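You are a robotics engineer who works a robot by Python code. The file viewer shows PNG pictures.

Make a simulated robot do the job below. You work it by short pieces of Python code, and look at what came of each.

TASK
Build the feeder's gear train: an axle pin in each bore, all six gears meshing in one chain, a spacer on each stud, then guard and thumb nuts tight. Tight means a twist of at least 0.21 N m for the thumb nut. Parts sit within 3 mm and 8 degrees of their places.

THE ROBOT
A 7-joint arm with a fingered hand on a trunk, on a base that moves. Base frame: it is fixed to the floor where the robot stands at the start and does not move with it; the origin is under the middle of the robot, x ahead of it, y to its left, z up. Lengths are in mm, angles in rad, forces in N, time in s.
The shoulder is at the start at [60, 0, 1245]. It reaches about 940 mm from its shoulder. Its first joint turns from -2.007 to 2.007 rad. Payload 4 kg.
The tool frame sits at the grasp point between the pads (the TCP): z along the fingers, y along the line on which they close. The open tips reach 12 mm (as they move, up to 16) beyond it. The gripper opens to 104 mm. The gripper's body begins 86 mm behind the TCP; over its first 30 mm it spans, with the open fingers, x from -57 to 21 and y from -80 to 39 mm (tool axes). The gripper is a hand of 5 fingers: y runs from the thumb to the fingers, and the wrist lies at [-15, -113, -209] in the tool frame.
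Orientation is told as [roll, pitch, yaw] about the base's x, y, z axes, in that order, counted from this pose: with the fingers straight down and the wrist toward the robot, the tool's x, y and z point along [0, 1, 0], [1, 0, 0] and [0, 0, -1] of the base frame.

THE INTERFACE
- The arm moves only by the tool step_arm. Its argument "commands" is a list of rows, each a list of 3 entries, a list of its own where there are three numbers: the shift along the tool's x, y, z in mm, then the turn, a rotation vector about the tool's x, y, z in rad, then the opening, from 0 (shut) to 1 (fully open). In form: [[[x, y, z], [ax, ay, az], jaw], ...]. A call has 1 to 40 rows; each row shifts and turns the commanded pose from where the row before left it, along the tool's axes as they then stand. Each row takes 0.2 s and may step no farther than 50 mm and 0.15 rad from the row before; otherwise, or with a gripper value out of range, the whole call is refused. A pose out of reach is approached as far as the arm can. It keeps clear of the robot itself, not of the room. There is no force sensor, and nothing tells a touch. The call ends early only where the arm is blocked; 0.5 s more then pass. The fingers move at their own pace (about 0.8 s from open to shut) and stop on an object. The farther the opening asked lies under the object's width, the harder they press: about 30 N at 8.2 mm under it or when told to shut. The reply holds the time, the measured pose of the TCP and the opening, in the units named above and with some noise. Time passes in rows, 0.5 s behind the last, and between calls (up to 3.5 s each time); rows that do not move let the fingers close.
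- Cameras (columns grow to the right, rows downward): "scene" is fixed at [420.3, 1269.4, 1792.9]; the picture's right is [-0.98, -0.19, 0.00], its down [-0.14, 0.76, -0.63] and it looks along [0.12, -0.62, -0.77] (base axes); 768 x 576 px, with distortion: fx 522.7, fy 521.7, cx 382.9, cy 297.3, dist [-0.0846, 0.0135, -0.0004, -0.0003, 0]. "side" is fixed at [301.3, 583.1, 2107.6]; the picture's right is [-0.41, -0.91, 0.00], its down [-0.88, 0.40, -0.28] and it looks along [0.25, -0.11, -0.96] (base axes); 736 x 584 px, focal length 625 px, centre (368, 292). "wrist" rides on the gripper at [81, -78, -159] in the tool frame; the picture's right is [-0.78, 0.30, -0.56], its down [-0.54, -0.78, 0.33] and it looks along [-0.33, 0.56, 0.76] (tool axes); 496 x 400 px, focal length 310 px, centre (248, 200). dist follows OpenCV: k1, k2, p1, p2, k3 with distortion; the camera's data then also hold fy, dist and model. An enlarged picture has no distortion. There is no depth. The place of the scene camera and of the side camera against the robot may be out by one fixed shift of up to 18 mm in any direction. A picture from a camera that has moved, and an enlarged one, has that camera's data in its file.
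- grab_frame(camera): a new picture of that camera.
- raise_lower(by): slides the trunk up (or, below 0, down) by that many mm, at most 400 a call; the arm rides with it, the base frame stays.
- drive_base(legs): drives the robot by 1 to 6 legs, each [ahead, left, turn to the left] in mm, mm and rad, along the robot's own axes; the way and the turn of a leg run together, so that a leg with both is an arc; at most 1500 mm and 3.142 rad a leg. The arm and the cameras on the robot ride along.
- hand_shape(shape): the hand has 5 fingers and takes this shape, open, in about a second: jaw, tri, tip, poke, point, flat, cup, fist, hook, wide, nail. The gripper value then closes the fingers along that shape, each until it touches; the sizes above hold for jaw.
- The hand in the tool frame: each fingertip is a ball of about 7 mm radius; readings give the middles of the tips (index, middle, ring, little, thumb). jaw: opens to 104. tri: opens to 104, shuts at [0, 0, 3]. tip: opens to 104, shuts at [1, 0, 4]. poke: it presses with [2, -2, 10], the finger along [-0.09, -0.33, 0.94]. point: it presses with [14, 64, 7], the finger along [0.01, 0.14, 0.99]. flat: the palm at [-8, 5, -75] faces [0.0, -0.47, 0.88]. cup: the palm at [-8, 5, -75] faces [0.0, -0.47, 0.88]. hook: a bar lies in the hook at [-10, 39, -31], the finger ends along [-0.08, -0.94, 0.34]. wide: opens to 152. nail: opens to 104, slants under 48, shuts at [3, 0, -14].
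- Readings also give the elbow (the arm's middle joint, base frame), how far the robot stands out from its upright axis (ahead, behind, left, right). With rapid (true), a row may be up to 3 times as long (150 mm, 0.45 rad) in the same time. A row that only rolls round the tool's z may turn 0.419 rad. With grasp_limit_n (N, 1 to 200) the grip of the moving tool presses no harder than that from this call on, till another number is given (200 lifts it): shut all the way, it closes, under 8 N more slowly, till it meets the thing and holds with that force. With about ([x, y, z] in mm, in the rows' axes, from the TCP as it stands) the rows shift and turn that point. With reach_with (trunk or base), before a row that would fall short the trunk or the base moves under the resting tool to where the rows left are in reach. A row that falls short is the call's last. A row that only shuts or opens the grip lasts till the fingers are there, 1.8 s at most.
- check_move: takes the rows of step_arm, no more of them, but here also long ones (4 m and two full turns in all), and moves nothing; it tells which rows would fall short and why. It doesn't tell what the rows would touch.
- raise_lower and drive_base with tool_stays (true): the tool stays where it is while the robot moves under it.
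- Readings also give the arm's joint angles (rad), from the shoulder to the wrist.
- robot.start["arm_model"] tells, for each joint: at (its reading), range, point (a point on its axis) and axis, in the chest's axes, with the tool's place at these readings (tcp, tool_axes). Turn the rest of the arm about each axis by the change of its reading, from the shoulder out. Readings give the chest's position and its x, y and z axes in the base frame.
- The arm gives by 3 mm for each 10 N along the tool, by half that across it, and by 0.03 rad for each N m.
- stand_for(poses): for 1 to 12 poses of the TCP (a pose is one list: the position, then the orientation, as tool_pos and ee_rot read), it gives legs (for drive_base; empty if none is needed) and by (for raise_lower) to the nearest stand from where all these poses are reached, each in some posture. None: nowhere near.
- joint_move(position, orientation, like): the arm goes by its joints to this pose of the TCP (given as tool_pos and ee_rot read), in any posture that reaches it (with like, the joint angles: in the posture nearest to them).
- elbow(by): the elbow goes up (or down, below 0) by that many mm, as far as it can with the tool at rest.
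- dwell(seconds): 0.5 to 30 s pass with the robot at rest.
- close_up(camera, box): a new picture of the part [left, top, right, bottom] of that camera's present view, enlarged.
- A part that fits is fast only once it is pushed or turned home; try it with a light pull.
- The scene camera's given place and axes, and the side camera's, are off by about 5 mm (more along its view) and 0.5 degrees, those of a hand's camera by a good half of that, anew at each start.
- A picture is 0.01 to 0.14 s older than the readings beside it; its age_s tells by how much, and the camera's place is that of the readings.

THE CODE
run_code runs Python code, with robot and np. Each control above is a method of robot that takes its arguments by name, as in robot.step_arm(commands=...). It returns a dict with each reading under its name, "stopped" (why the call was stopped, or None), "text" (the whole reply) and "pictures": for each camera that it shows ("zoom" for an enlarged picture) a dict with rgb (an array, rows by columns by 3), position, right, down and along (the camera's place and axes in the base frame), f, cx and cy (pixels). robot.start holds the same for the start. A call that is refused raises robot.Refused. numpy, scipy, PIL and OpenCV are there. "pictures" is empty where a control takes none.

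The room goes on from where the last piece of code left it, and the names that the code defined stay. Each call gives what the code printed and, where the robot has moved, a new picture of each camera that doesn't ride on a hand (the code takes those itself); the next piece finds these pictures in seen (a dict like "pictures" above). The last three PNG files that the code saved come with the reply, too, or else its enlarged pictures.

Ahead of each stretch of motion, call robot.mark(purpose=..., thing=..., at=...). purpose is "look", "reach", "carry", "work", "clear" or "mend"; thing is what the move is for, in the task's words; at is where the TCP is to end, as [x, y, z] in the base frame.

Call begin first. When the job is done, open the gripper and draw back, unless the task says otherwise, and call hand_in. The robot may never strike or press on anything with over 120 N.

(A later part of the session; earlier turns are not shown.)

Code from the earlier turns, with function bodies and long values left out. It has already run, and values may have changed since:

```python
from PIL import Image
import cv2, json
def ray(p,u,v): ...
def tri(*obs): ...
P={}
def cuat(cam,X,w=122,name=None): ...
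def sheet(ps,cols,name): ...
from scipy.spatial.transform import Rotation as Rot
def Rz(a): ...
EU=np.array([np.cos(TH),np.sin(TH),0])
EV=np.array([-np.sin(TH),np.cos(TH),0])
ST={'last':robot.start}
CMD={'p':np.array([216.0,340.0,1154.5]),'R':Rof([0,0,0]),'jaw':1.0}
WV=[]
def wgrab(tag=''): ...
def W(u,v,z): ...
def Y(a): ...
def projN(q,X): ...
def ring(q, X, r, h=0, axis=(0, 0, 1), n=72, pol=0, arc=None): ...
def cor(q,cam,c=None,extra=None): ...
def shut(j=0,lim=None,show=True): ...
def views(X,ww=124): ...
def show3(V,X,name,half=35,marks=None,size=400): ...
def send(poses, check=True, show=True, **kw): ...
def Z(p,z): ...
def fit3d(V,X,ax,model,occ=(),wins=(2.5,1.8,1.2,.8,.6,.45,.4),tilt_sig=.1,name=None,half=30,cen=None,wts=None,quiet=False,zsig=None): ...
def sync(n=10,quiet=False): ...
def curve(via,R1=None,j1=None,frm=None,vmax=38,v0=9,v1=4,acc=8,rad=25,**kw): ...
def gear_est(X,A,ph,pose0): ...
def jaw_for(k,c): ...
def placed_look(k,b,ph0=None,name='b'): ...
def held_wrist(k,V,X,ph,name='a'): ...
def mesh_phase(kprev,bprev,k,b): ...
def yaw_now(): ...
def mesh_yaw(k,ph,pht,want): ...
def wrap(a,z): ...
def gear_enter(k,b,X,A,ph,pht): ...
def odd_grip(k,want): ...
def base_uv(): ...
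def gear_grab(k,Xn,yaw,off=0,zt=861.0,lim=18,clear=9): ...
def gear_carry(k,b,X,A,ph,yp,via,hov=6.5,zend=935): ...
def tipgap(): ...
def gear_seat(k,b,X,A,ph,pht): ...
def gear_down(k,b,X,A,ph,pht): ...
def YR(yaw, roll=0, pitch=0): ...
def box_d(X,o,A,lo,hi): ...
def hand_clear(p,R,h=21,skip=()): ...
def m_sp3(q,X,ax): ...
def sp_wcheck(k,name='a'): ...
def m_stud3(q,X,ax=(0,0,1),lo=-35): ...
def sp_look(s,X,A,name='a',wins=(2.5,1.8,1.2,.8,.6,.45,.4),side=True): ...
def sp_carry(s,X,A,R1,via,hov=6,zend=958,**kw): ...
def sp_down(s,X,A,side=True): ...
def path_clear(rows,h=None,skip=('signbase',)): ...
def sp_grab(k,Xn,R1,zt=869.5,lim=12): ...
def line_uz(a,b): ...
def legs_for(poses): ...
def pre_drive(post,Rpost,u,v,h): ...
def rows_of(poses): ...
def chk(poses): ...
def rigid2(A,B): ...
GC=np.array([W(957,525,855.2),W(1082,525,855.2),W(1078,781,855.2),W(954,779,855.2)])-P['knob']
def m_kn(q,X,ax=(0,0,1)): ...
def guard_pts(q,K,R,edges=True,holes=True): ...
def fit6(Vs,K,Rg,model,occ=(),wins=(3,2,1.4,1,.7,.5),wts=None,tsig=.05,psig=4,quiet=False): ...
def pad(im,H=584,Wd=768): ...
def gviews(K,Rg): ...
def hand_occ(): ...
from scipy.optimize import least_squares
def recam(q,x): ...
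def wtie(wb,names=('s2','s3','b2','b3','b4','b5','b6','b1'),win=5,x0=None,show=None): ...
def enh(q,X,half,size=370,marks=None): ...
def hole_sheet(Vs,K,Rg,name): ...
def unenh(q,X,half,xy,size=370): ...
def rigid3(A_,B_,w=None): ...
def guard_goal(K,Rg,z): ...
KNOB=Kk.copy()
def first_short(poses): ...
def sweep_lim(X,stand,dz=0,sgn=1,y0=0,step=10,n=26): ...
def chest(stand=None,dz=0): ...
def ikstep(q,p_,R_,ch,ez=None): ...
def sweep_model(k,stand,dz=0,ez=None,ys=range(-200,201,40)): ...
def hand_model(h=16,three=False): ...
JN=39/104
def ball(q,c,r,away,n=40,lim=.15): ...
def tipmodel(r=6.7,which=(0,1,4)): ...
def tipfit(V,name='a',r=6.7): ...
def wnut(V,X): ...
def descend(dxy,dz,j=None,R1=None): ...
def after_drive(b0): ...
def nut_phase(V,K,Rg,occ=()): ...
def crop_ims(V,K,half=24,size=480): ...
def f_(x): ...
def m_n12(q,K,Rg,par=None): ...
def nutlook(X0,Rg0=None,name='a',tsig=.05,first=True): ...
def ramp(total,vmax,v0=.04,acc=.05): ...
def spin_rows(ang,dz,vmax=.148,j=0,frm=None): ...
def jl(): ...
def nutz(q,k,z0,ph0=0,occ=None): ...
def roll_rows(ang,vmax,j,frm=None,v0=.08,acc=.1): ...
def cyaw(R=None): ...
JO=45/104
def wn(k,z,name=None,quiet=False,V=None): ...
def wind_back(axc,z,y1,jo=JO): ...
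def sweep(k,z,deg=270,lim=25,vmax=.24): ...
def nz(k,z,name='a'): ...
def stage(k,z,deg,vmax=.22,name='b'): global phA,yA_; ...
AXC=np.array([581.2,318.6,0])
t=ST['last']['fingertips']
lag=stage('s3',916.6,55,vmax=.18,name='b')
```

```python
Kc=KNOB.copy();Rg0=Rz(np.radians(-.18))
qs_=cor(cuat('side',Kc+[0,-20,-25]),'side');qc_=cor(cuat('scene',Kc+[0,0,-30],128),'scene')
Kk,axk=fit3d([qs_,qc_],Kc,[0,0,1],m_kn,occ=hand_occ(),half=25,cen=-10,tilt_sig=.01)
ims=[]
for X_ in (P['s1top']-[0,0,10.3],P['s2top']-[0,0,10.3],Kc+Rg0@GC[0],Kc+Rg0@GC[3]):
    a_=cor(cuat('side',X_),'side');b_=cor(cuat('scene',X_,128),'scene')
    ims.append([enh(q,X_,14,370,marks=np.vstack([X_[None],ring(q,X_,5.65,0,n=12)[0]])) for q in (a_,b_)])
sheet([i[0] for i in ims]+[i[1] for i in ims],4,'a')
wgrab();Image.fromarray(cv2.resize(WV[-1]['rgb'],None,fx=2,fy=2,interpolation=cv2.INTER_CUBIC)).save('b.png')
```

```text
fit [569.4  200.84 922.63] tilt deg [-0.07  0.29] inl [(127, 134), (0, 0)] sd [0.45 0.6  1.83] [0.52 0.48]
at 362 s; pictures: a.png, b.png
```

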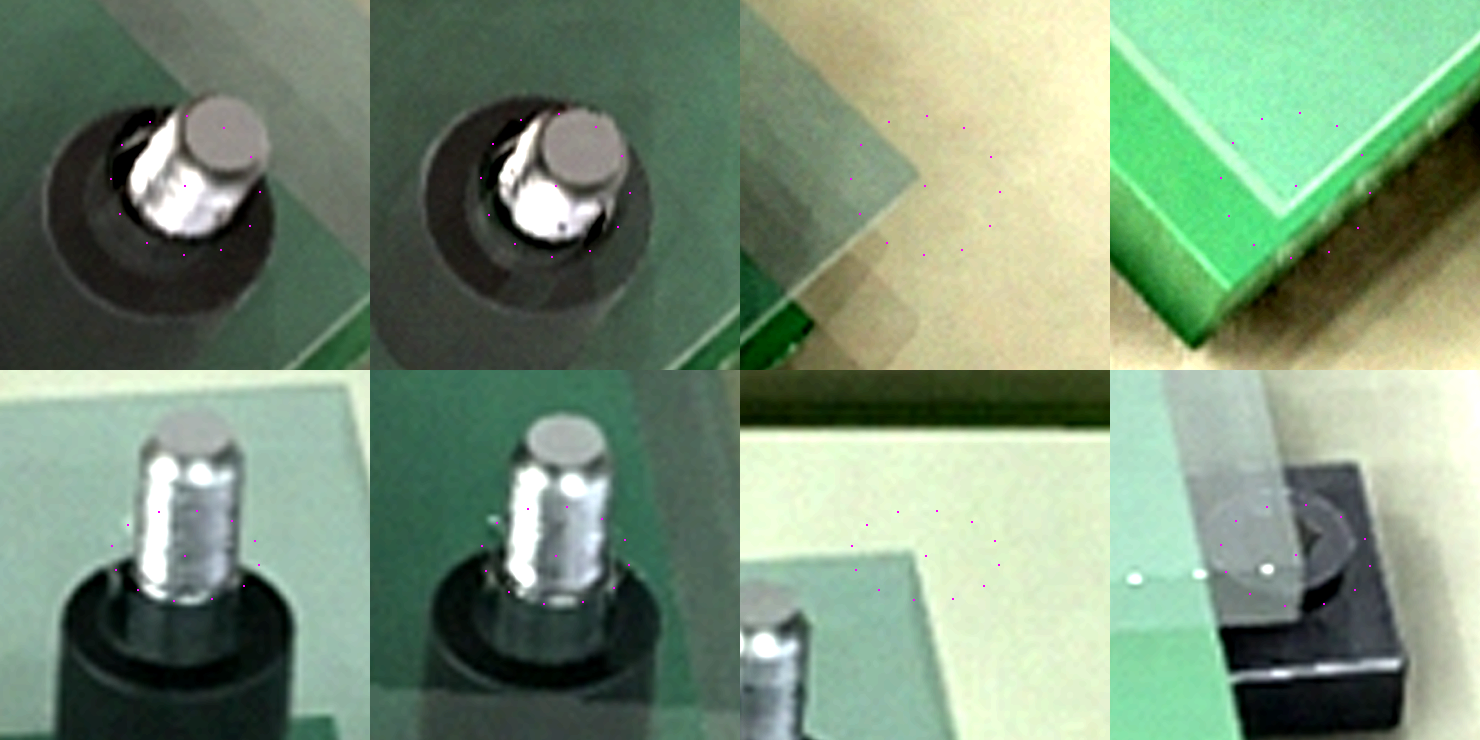

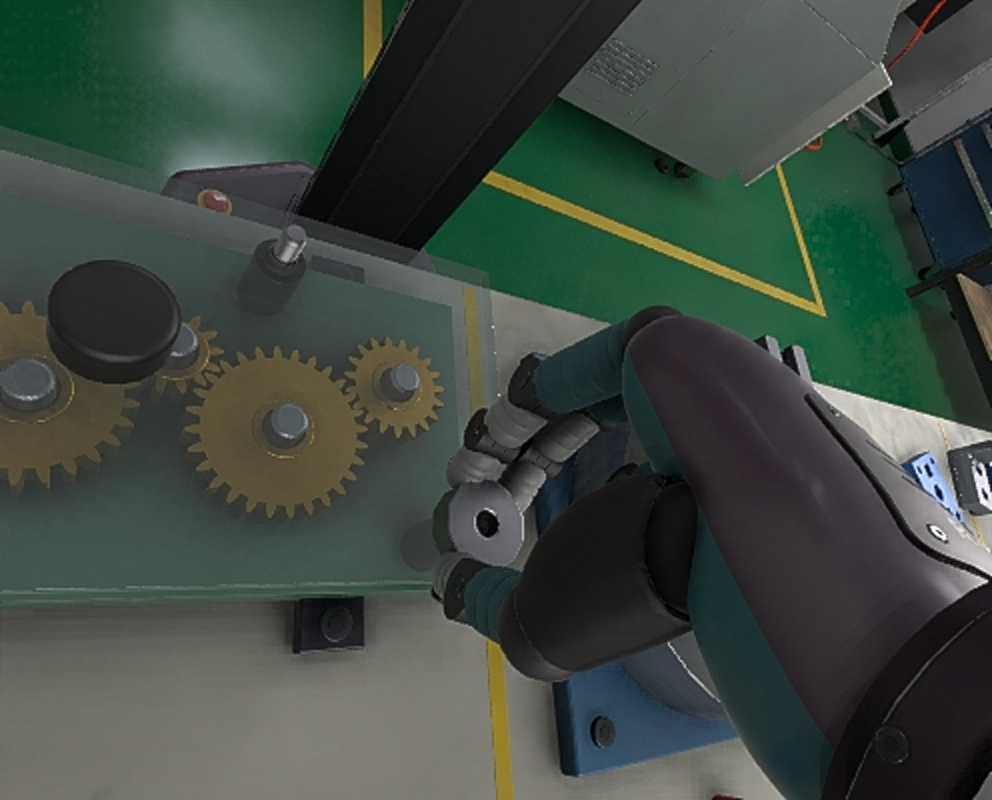

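```python
for X_,a_,b_ in ((Kc+Rg0@GC[0],(179,175),(173,180)),(Kc+Rg0@GC[3],(172,217),(190,198))):
    qa=cor(cuat('side',X_),'side');qb=cor(cuat('scene',X_,128),'scene');print(tri((qa,*unenh(qa,X_,14,a_)),(qb,*unenh(qb,X_,14,b_))))
sync(quiet=True)
AXC=np.array([581.1,319.0,0])
send(wind_back(AXC,916.6,40));sync(quiet=True);jl();wn('s3',916.4,'a');nz('s3',916.4,'b')
```

```text
(array([546.534,  62.292, 902.643]), [np.float64(0.05854115756156626), np.float64(0.05854115756145313)])
(array([471.462, 307.423, 902.659]), [np.float64(0.644766421452108), np.float64(0.6447664214520338)])
t 366.1 pos [580.9, 318.0, 915.0] rot [0.0, -0.001, 0.981] w 45.5 stopped None q [0.0, 0.979, -0.382, 1.857, -1.548, -0.892, 0.565] base [82.2, 335.6, 0.012]
   err [-0.2 -1.  -1.6] rot err mrad [ 0.8 -0.6  0.1] tips [8.8, 29.5, 3.5] [-9.3, 29.7, 3.8] [-0.9, -31.3, 3.3] rows 16
   elbow [ 513.  205. 1438.] allow [4.712, -4.887] yaw 40.0
   nut in tool: free depth [-0.46  1.94 -1.03] at z [-0.27  1.76 -1.4 ] phase 0.6
   nut z [  0.44 916.4    0.   163.  ]
at 366 s; pictures: scene, side, a.png, b.png
```

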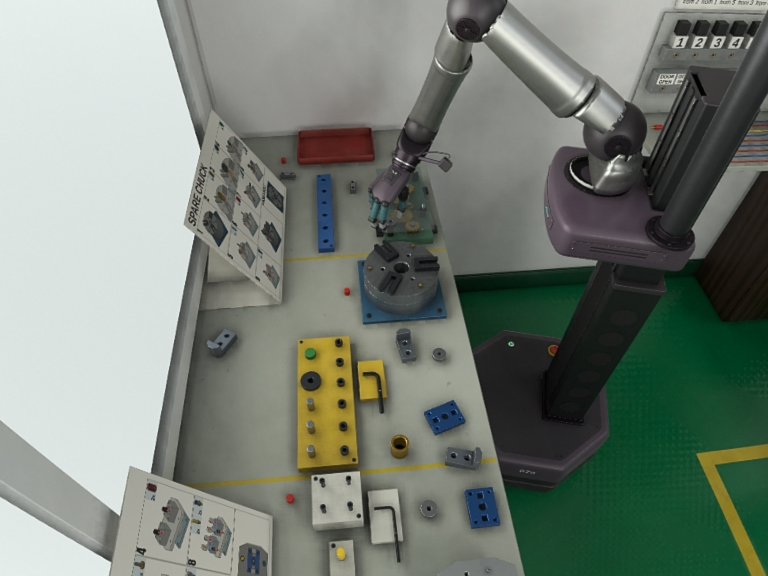

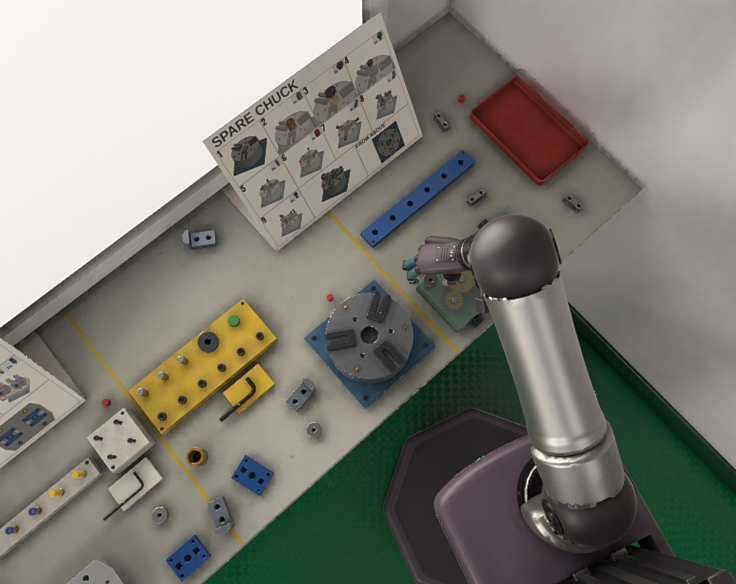

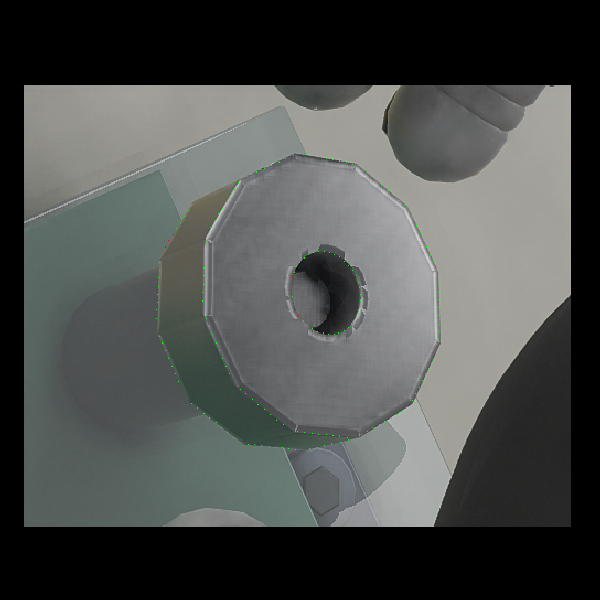

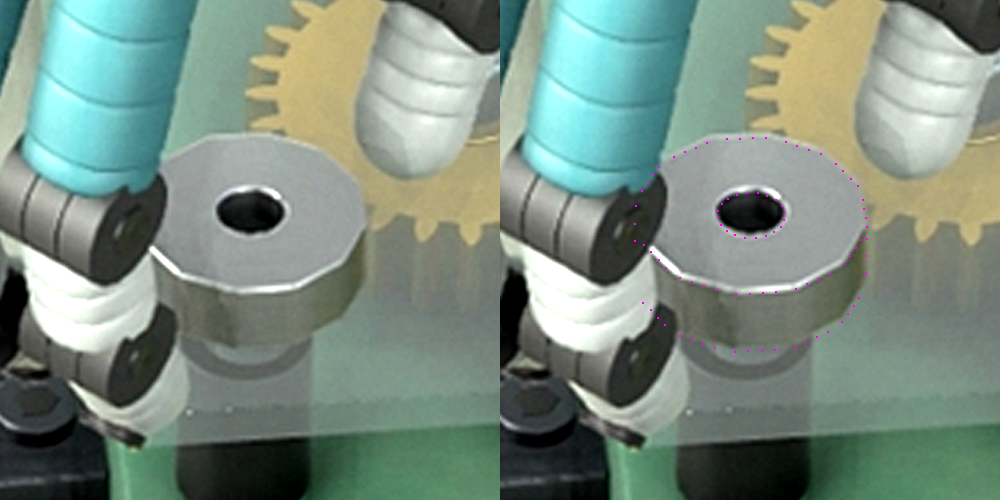

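```python
def nfit(k,z,ph,name='a'):
    K=Z(P[k+'top'],z);V=views(K-[0,0,6],100);K_,Rg=fit6(V[:2],K,Rz(np.radians(ph)),m_n12,occ=hand_occ(),wins=(1,.7,.5,.4),tsig=.003,psig=.5)
    if name: sheet(crop_ims(V[:2],K_-[0,0,6],24),2,name)
    return K_
K_=nfit('s3',916.6,0.6);print(K_-P['s3top'])
send([(CMD['p']+[.5,1.2,.5],CMD['R'],.33)],show=False);shut(0,200)
_,_,phA=wn('s3',916.6);yA_=yaw_now()
lag=stage('s3',916.3,80,vmax=.18,name='b');jl()
```

```text
fit6 [580.92 318.88 916.68] rot deg [-0.11 -0.05  0.62] inl [(55, 64), (101, 163)] sd [0.05 0.11 0.13] [0.16 0.16 0.17]
[0.059 0.1   4.234]
t 368.5 pos [582.7, 321.3, 916.8] rot [0.0, 0.001, 0.98] w 15.2 stopped None q [-0.003, 0.979, -0.38, 1.855, -1.546, -0.888, 0.571] base [82.2, 335.7, 0.012]
   tips [1.8, 15.5, 4.9] [-10.2, 11.8, 2.3] [0.9, -20.8, 3.0]
   nut in tool: free depth [-1.36 -2.16  1.28] at z [-0.82 -2.66  0.2 ] phase 27.3
yaw -40.0 yaw err mrad -2.3 phase 29.9 lag -7.3 tips [7.5, 14.6, 5.1] [-10.6, 12.3, 4.3] [-6.4, -20.3, 2.0] w 12.8 nut [ 0.  -2.   0.3] err [ 0.2 -3.  -0. ] None
   elbow [ 513.  338. 1447.] allow [3.316, -6.283] yaw -40.1
at 371 s; pictures: scene, side, a.png, b.png
```

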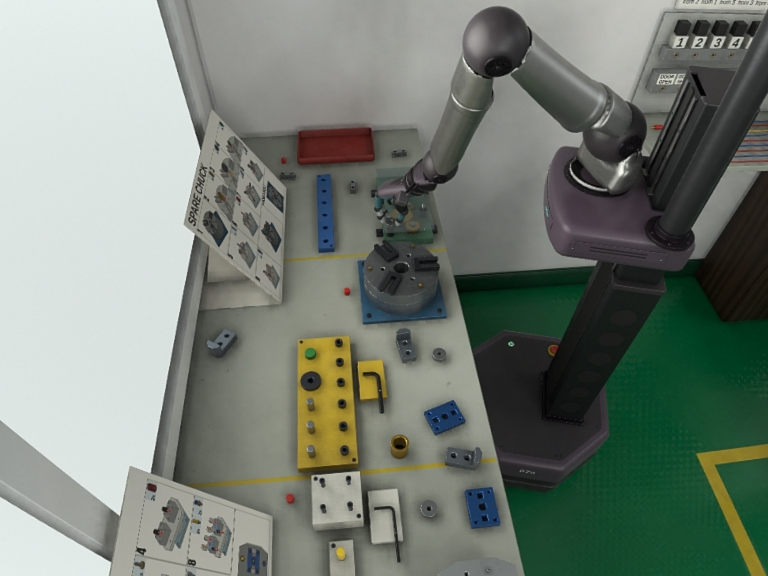

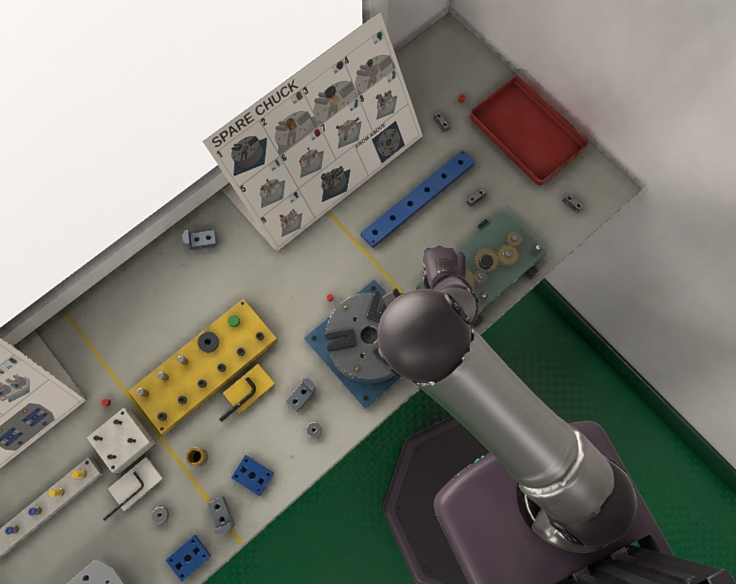

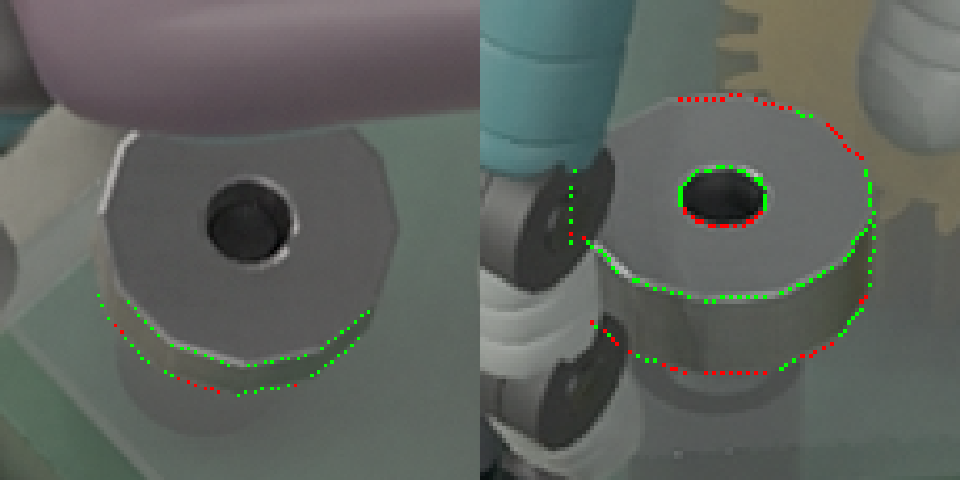

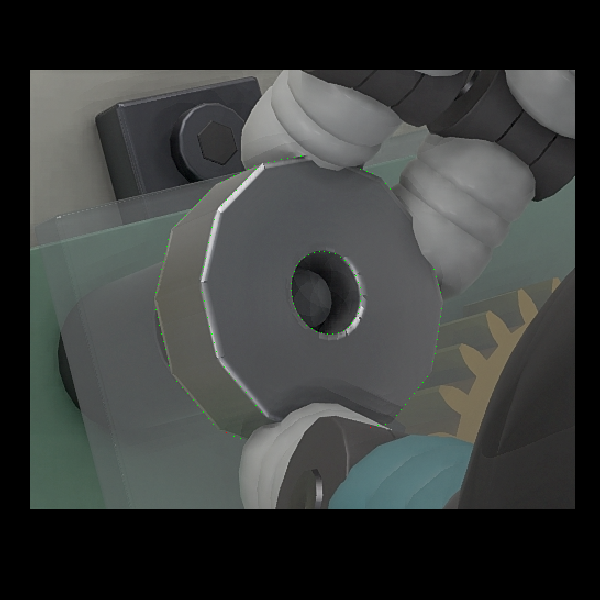

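```python
lag=stage('s3',916.4,20,vmax=.1,name='b');jl()
K_=nfit('s3',916.5,phA)
```

```text
yaw -60.0 yaw err mrad -6.3 phase 17.1 lag 7.5 tips [7.5, 16.0, 4.7] [-6.7, 7.8, 1.9] [-0.6, -17.8, 2.0] w 12.5 nut [ 8.5 -1.   0. ] err [-7.  -9.2 -0.1] None
   elbow [ 506.  410. 1421.] allow [2.967, -6.283] yaw -60.4
fit6 [580.98 318.95 916.35] rot deg [-0.08 -0.01 17.13] inl [(0, 0), (92, 152)] sd [0.09 0.36 0.34] [0.16 0.16 0.17]
at 373 s; pictures: scene, side, b.png, a.png
```

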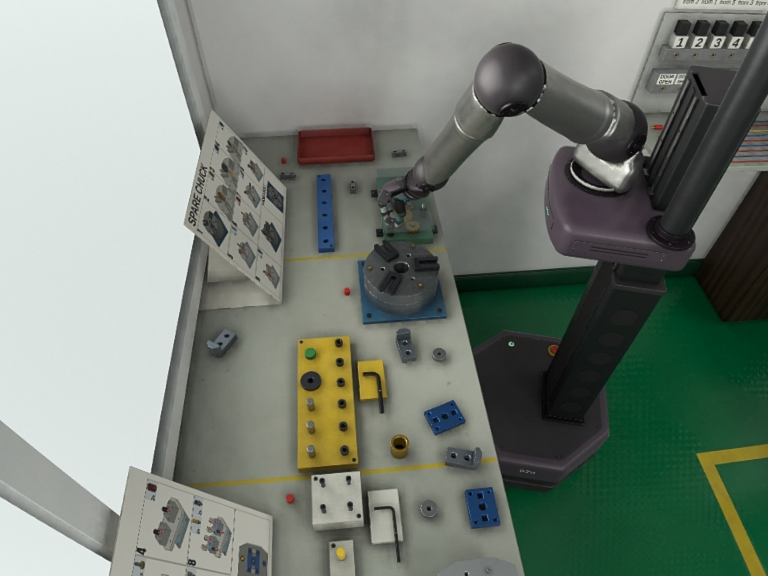

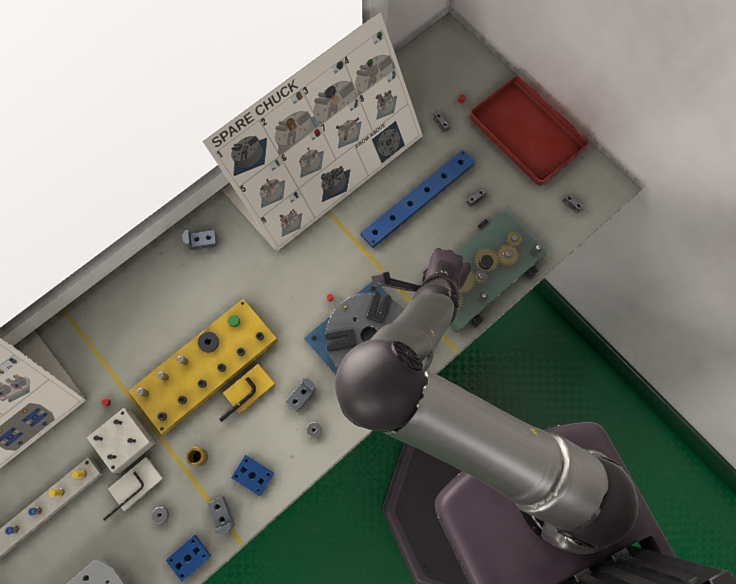

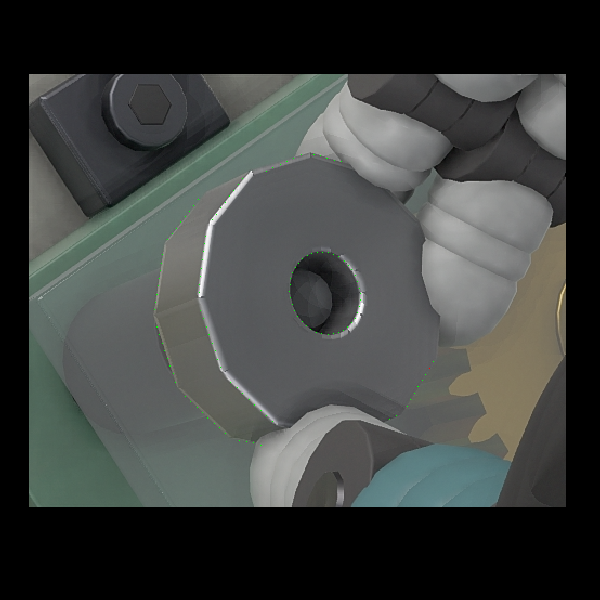

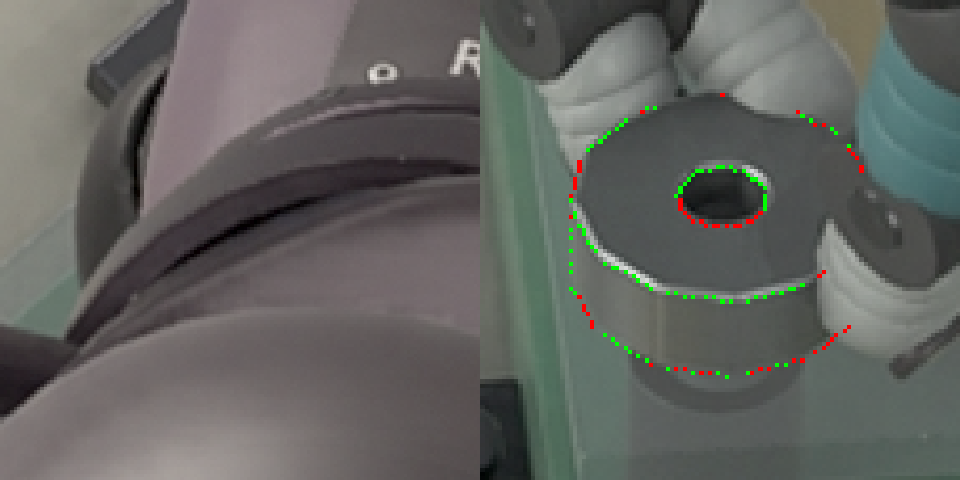

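```python
wA=wgrab();print(ST['last']['ee_rot'],ST['last']['tool_pos'])
shut(JO);wB=wgrab();print(CMD['p'],cyaw());wn('s3',916.4,'a');sync()
```

```text
[-0.008, 0.002, -0.771] [574.5, 311.4, 916.5]
t 374.3 pos [581.0, 321.0, 918.2] rot [0.001, 0.0, -0.763] w 46.6 stopped None q [-0.716, 1.042, -0.653, 2.04, 0.405, -0.108, 0.794] base [82.3, 335.7, 0.012]
   tips [8.7, 29.6, 3.6] [-7.4, 30.8, 3.3] [1.3, -30.1, 2.9]
[581.484 320.586 916.603] -60.01659389370866
   nut in tool: free depth [-2.11  0.62  2.01] at z [-2.    0.53  1.8 ] phase 15.2
   sync drift [-0.27 -0.35 -0.06] [-1.8  1.4 -1.1] meas-cmd [-0.22  0.76  1.65]
at 374 s; pictures: scene, side, a.png
```

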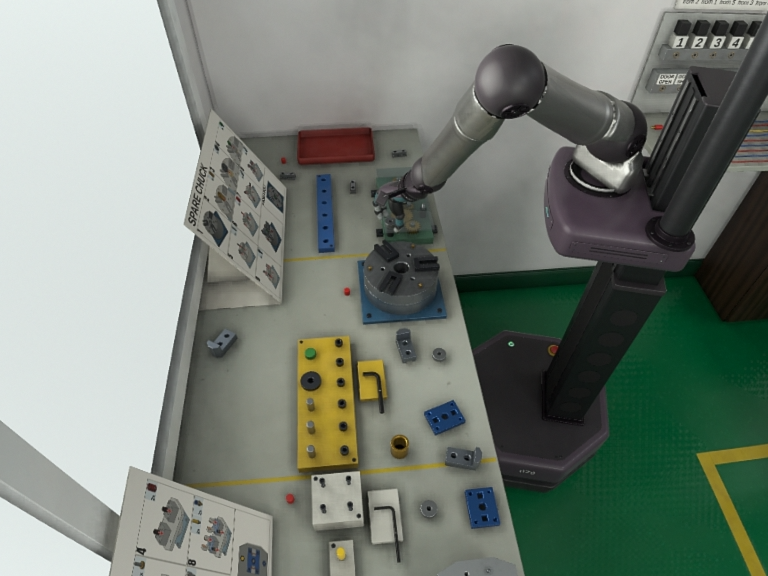

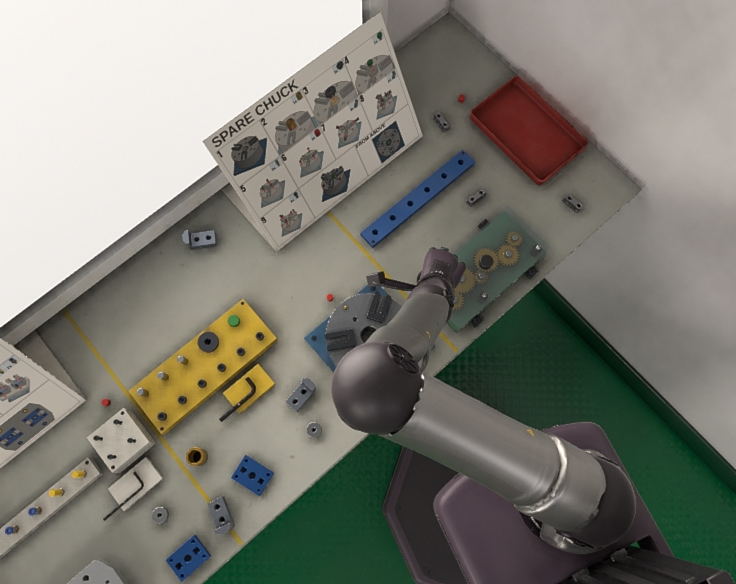

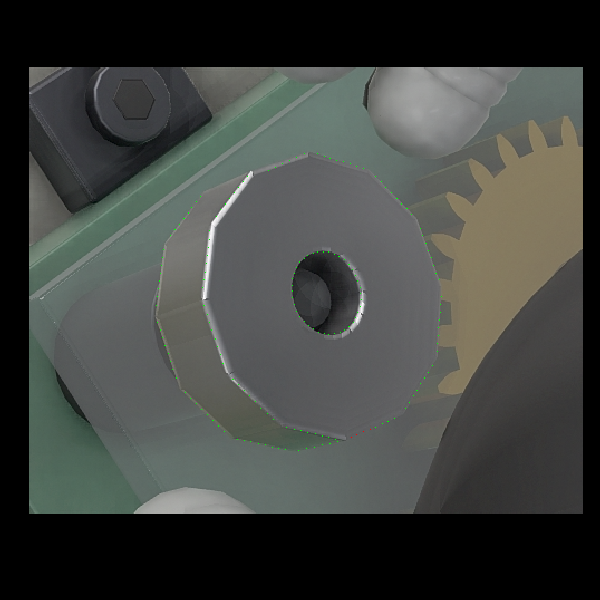

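```python
send([(CMD['p']+[0,0,-1.2]+CMD['R']@np.array([0,.8,0]),CMD['R'],.33)],show=False);shut(0,200)
_,_,phA=wn('s3',916.4,'a');yA_=yaw_now()
lag=stage('s3',916.4,20,vmax=.1,name='b');jl()
```

```text
t 375.9 pos [582.9, 319.8, 916.5] rot [0.003, 0.0, -0.763] w 28.5 stopped None q [-0.71, 1.045, -0.649, 2.037, 0.403, -0.112, 0.794] base [82.2, 335.6, 0.012]
   tips [8.1, 15.9, 4.2] [-8.2, 22.9, 3.4] [0.1, -24.9, 2.6]
   nut in tool: free depth [-2.19 -1.61  0.9 ] at z [-1.76 -1.98  0.09] phase 17.3
yaw -80.0 yaw err mrad 13.3 phase 15.0 lag 17.1 tips [8.3, 12.4, 4.9] [-9.9, 18.4, 2.8] [-5.8, -17.9, 1.4] w 18.2 nut [-5.8 -1.  -1.1] err [ 3.9  1.6 -0. ] None
   elbow [ 497.  475. 1370.] allow [2.618, -6.283] yaw -79.3
at 378 s; pictures: scene, side, a.png, b.png
```

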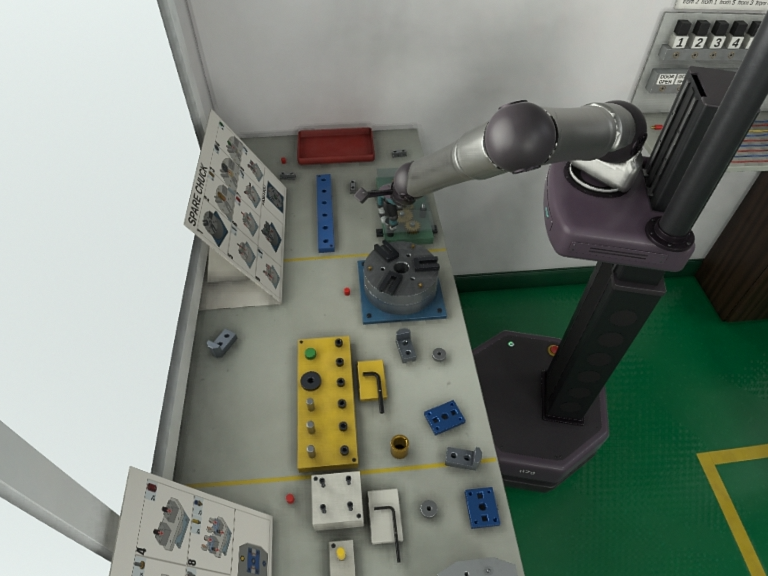

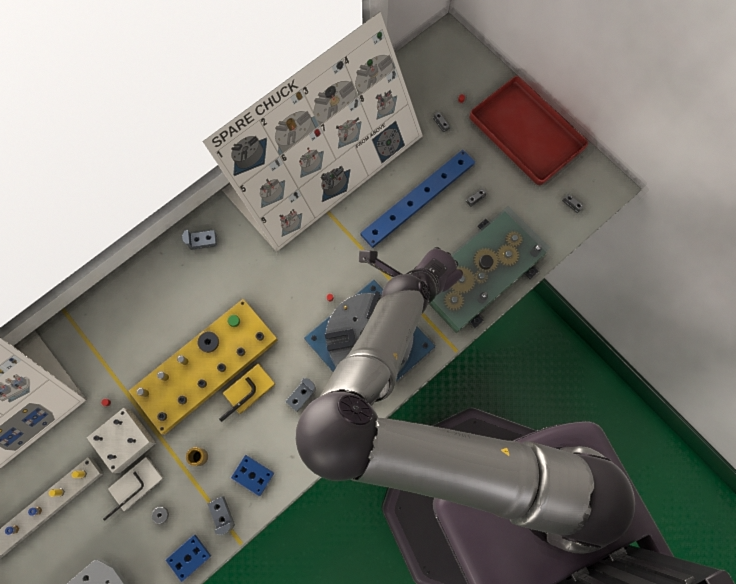

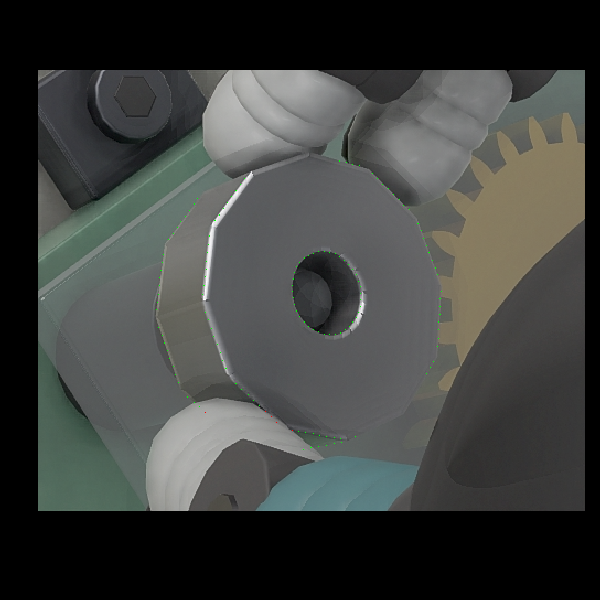

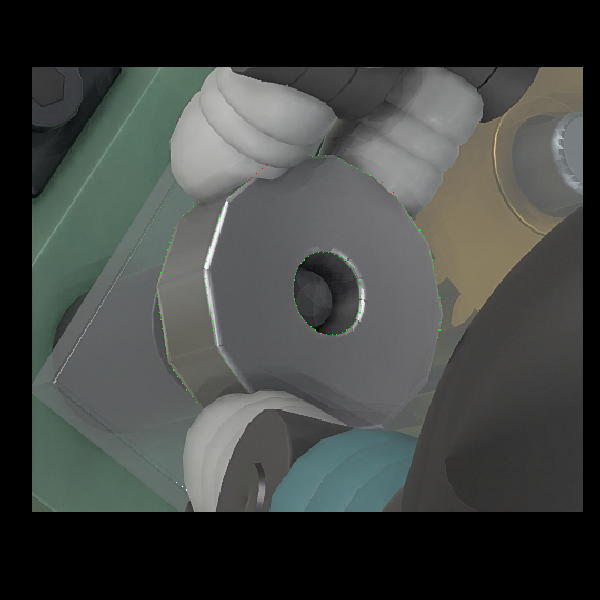

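```python
w1=wgrab()
lag=stage('s3',916.4,15,vmax=.08,name='b');jl();print(ST['last']['ee_rot'],ST['last']['joint angles'])
WL=[wgrab() for i in range(4)];Image.fromarray(cv2.resize(WL[0]['rgb'],None,fx=2,fy=2,interpolation=cv2.INTER_CUBIC)).save('a.png')
```

```text
yaw -95.0 yaw err mrad 19.1 phase 2.6 lag 2.2 tips [8.0, 13.1, 3.7] [-10.6, 19.0, 3.7] [-4.3, -18.0, 2.2] w 18.0 nut [-6.6  0.1 -0.9] err [3.8 1.1 0.2] None
   elbow [ 489.  500. 1333.] allow [2.443, -6.283] yaw -94.0
[0.003, -0.003, -1.357] [-0.963, 1.309, -0.967, 1.833, 0.648, 0.515, 1.246]
at 379 s; pictures: scene, side, b.png, a.png
```

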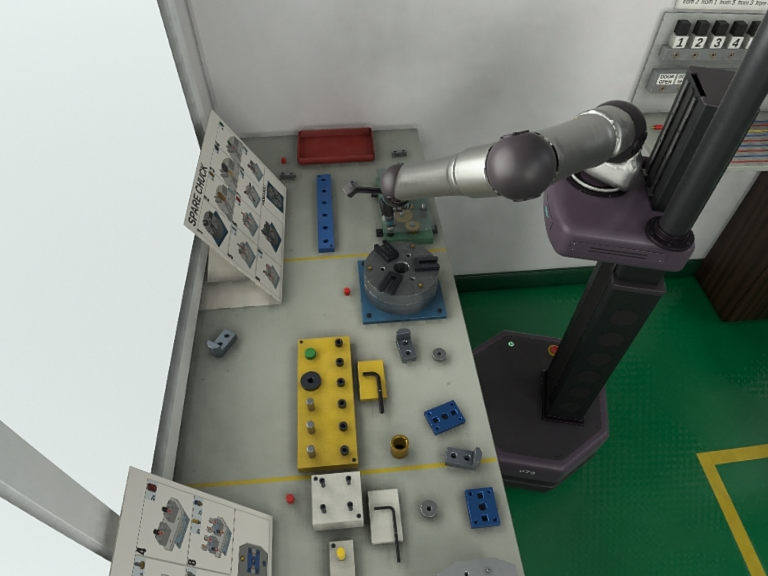

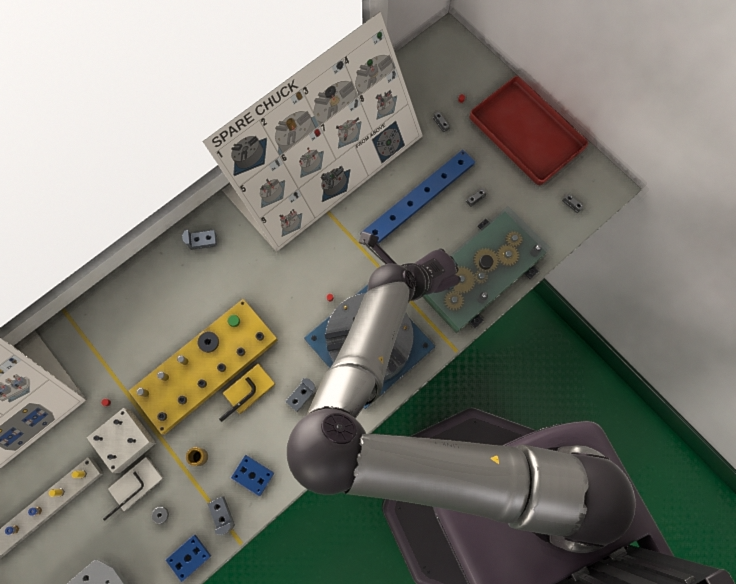

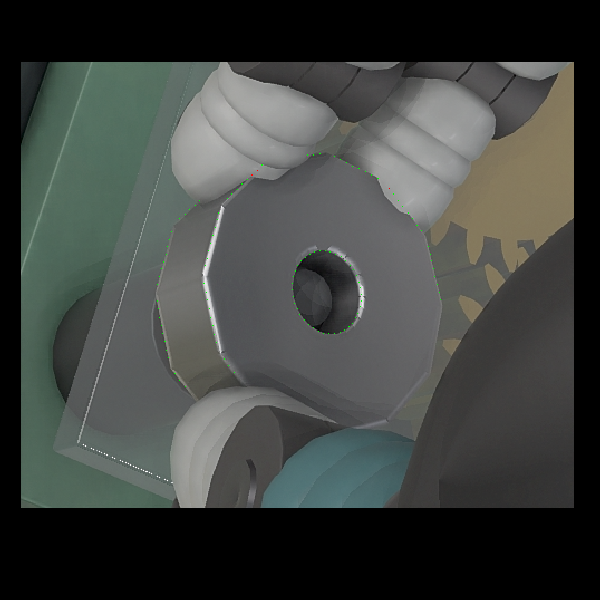

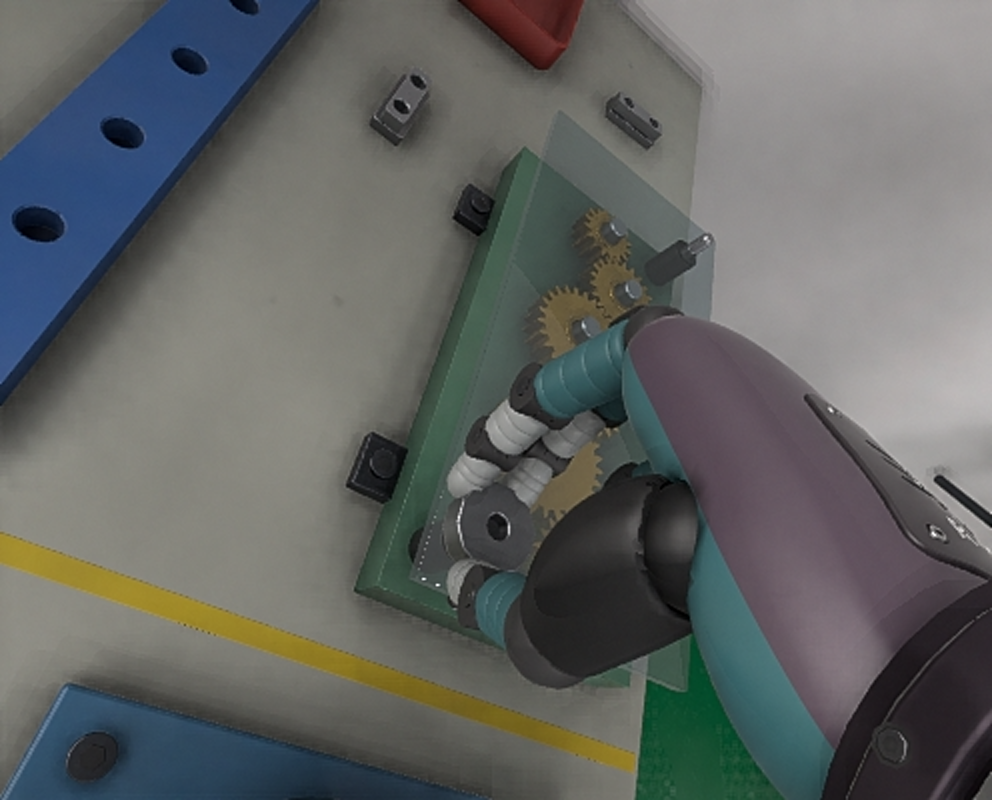

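```python
def avg_frames(L): 
    q=dict(L[0]);q['rgb']=np.mean([x['rgb'].astype('f4') for x in L],0);return q
def hmap(X):
    u_,v_=X@EU,X@EV
    return 880. if (535<u_<672 and -100<v_<170) else 855.
def cam_delta(qa,qb):
    qa=cor(qa,'wrist');ga=cv2.cvtColor(qa['rgb'].astype('u1'),cv2.COLOR_RGB2GRAY);gb=cv2.cvtColor(qb['rgb'].astype('u1'),cv2.COLOR_RGB2GRAY)
    mk=np.full(ga.shape,255,'u1');cv2.fillPoly(mk,[np.array([(195,225),(235,165),(300,135),(360,135),(496,230),(496,400),(330,400),(230,345),(195,300)])],0)
    p0_=cv2.goodFeaturesToTrack(ga,200,.02,6,mask=mk);p1_,st_,er=cv2.calcOpticalFlowPyrLK(ga,gb,p0_,None,winSize=(13,13),maxLevel=3,criteria=(3,50,.001))
    p0_,p1_=p0_[st_[:,0]==1,0]+.5,p1_[st_[:,0]==1,0]+.5;Xs=[];ok=[]
    for a_ in p0_:
        o,d=ray(qa,*a_);X_=o+d*(880-o[2])/min(d[2],-.05);z_=hmap(X_);X_=o+d*(z_-o[2])/min(d[2],-.05);Xs.append(X_);ok.append(X_@EU>520 and X_@EV>-380 and d[2]<-.2)
    Xs=np.array(Xs)[ok];p1_=p1_[ok];p_=np.array(qa['read']['tool_pos'])
    def f(x):
        Rr=Rot.from_rotvec(x[3:]).as_matrix();return (projN(qa,p_+(Xs-p_-x[:3])@Rr)-p1_).ravel()
    s_=least_squares(f,np.zeros(6),loss='cauchy',f_scale=.15,x_scale=[1,1,1,.003,.003,.003]);sd=np.sqrt(np.diag(np.linalg.inv(s_.jac.T@s_.jac)))*1.5*np.median(np.abs(s_.fun))
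    print('   hand moved',s_.x[:3].round(2),'turned mrad',(s_.x[3:]*1e3).round(1),'sd',(sd[3:]*1e3).round(1),'n',len(Xs),'med res px',np.median(np.abs(s_.fun)).round(2));return s_.x
qa=avg_frames(WL);rA=ST['last']
shut(JO);WU=[wgrab() for i in range(4)];qb=avg_frames(WU)
print('readings',np.array(ST['last']['tool_pos'])-rA['tool_pos'],np.array(ST['last']['ee_rot'])-rA['ee_rot'])
x_=cam_delta(qa,qb);print('earlier release');cam_delta(wA,wB)
wn('s3',916.3,'a');K_=nfit('s3',916.3,2.6,'b')
```

```text
t 380.6 pos [581.6, 321.3, 915.3] rot [-0.003, 0.0, -1.375] w 46.1 stopped None q [-0.962, 1.312, -0.967, 1.831, 0.646, 0.532, 1.255] base [82.2, 335.6, 0.012]
   tips [7.4, 30.3, 3.6] [-9.6, 29.9, 3.0] [-0.1, -30.6, 2.9]
readings [-4.   0.5 -0.2] [-0.006  0.003 -0.018]
   hand moved [-3.29 -0.7  -0.17] turned mrad [  0.6   5.6 -15.1] sd [0.4 0.6 0.2] n 55 med res px 0.08
earlier release
   hand moved [5.54 9.37 1.76] turned mrad [ 5.3 -3.4  6.7] sd [1.  1.4 0.5] n 69 med res px 0.18
   nut in tool: free depth [-2.13  1.08  0.06] at z [-1.57  0.56 -1.  ] phase 5.0
fit6 [580.98 318.3  916.82] rot deg [-0.   -0.01  2.6 ] inl [(0, 0), (18, 19)] sd [0.12 0.38 0.36] [0.17 0.17 0.17]
at 381 s; pictures: scene, side, a.png, b.png
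```

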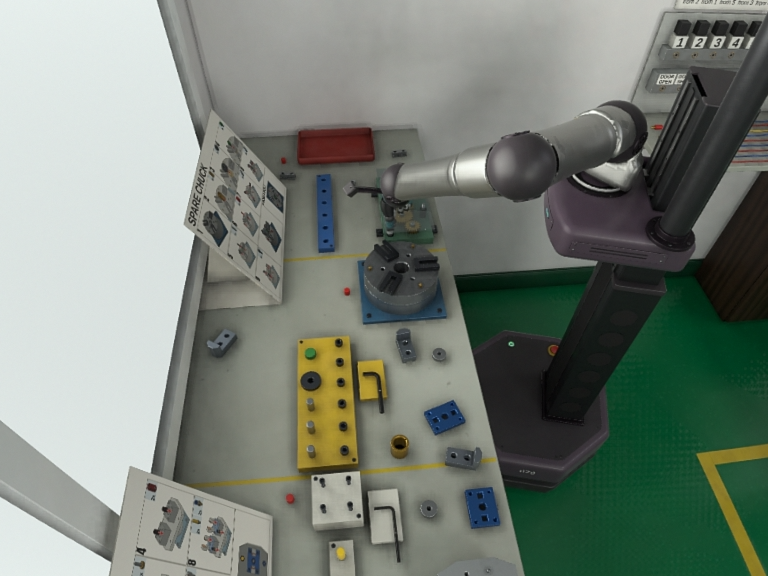

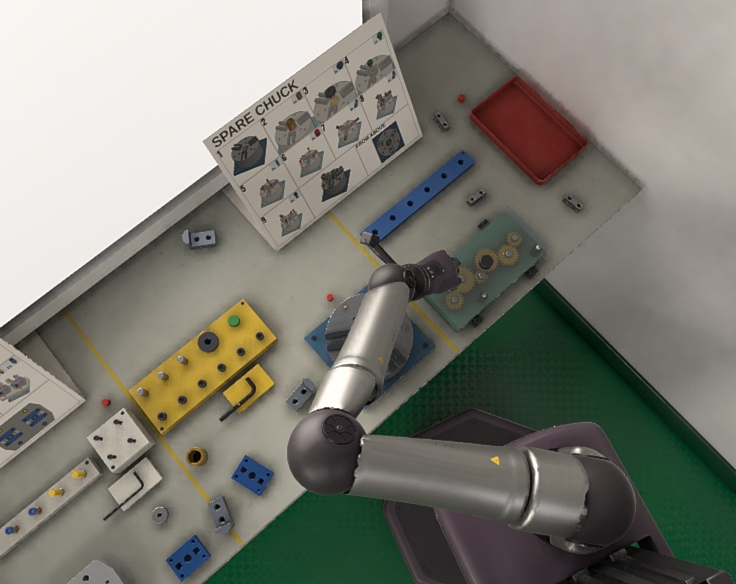

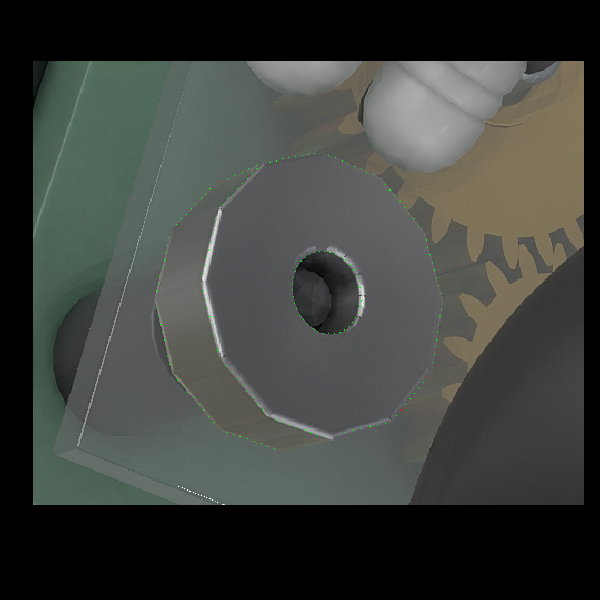

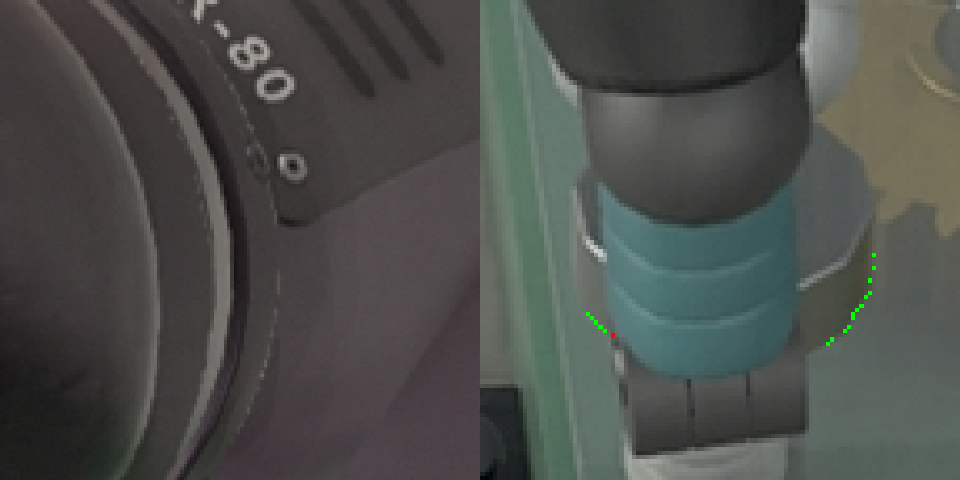

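```python
sync(quiet=True)
NT_=np.array([0.5,0.,0.]);Rn=Y(-68);print(hand_clear(P['n2']-Rn@NT_,Rn,27))
hov=P['n2']-Rn@NT_+[0,0,28];c0=CMD['p'].copy()
rows=curve([c0+[0,0,75],W(585,470,995),Z(hov,935),hov],Rn,JN,vmax=42,v0=8,v1=3,acc=8,rad=40,rs=(.15,.8),js=(.2,.6))
rows.append(rows[-1]);print(len(rows),path_clear(rows,29),chk(rows))
robot.mark(purpose='clear',thing='thumb nut',at=(c0+[0,0,60]).tolist())
send(rows[:4],show=False)
robot.mark(purpose='reach',thing='thumb nut',at=(P['n2']-Rn@NT_).tolist())
send(rows[4:]);sync();jl()
V=views(P['n2']+[0,0,10]);Xt=tipfit(V,'b');wnut(V,P['n2']);show3(V,P['n2']+[0,0,10],'a',half=55,size=500,marks=lambda q:ring(q,P['n2'],15,0,n=60)[0])
K_=nfit('s3',916.4,4,'c')
```

```text
(18, 'jaw2')
18 (25, 'jaw2s') every row is in reach
t 385.5 pos [411.5, 647.1, 895.4] rot [-0.003, -0.003, -0.902] w 40.5 stopped None q [-1.798, 1.344, -0.906, 1.728, 0.534, 0.791, 1.724] base [82.2, 335.6, 0.012]
   err [-0.768  0.09   2.85 ] rot err mrad [-4.2  0.5  2.1] tips [9.0, 26.5, 4.1] [-8.3, 26.1, 1.9] [-0.2, -27.0, 3.6] rows 14
   sync drift [-0.71 -0.51 -0.09] [-2.2 -0.1 -1.3] meas-cmd [-0.06  0.6   2.94]
   elbow [ 246.  623. 1325.] allow [2.094, -0.175] yaw -67.9
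fit [411.8  648.28 894.28] tilt deg [ 0. -0.] inl [(6, 54), (20, 54)] sd [0.11 0.14 0.25] [0.01 0.01]
true-meas [ 0.3   1.18 -1.12]
wrist: nut seen at [-1.35  0.73  0.  ] 0.86 ray [-0.08 -0.5  -0.86]
fit6 [580.84 318.94 917.22] rot deg [-0.16 -0.08  4.03] inl [(156, 180), (150, 196)] sd [0.03 0.05 0.09] [0.15 0.16 0.17]
at 386 s; pictures: scene, side, b.png, a.png, c.png
```

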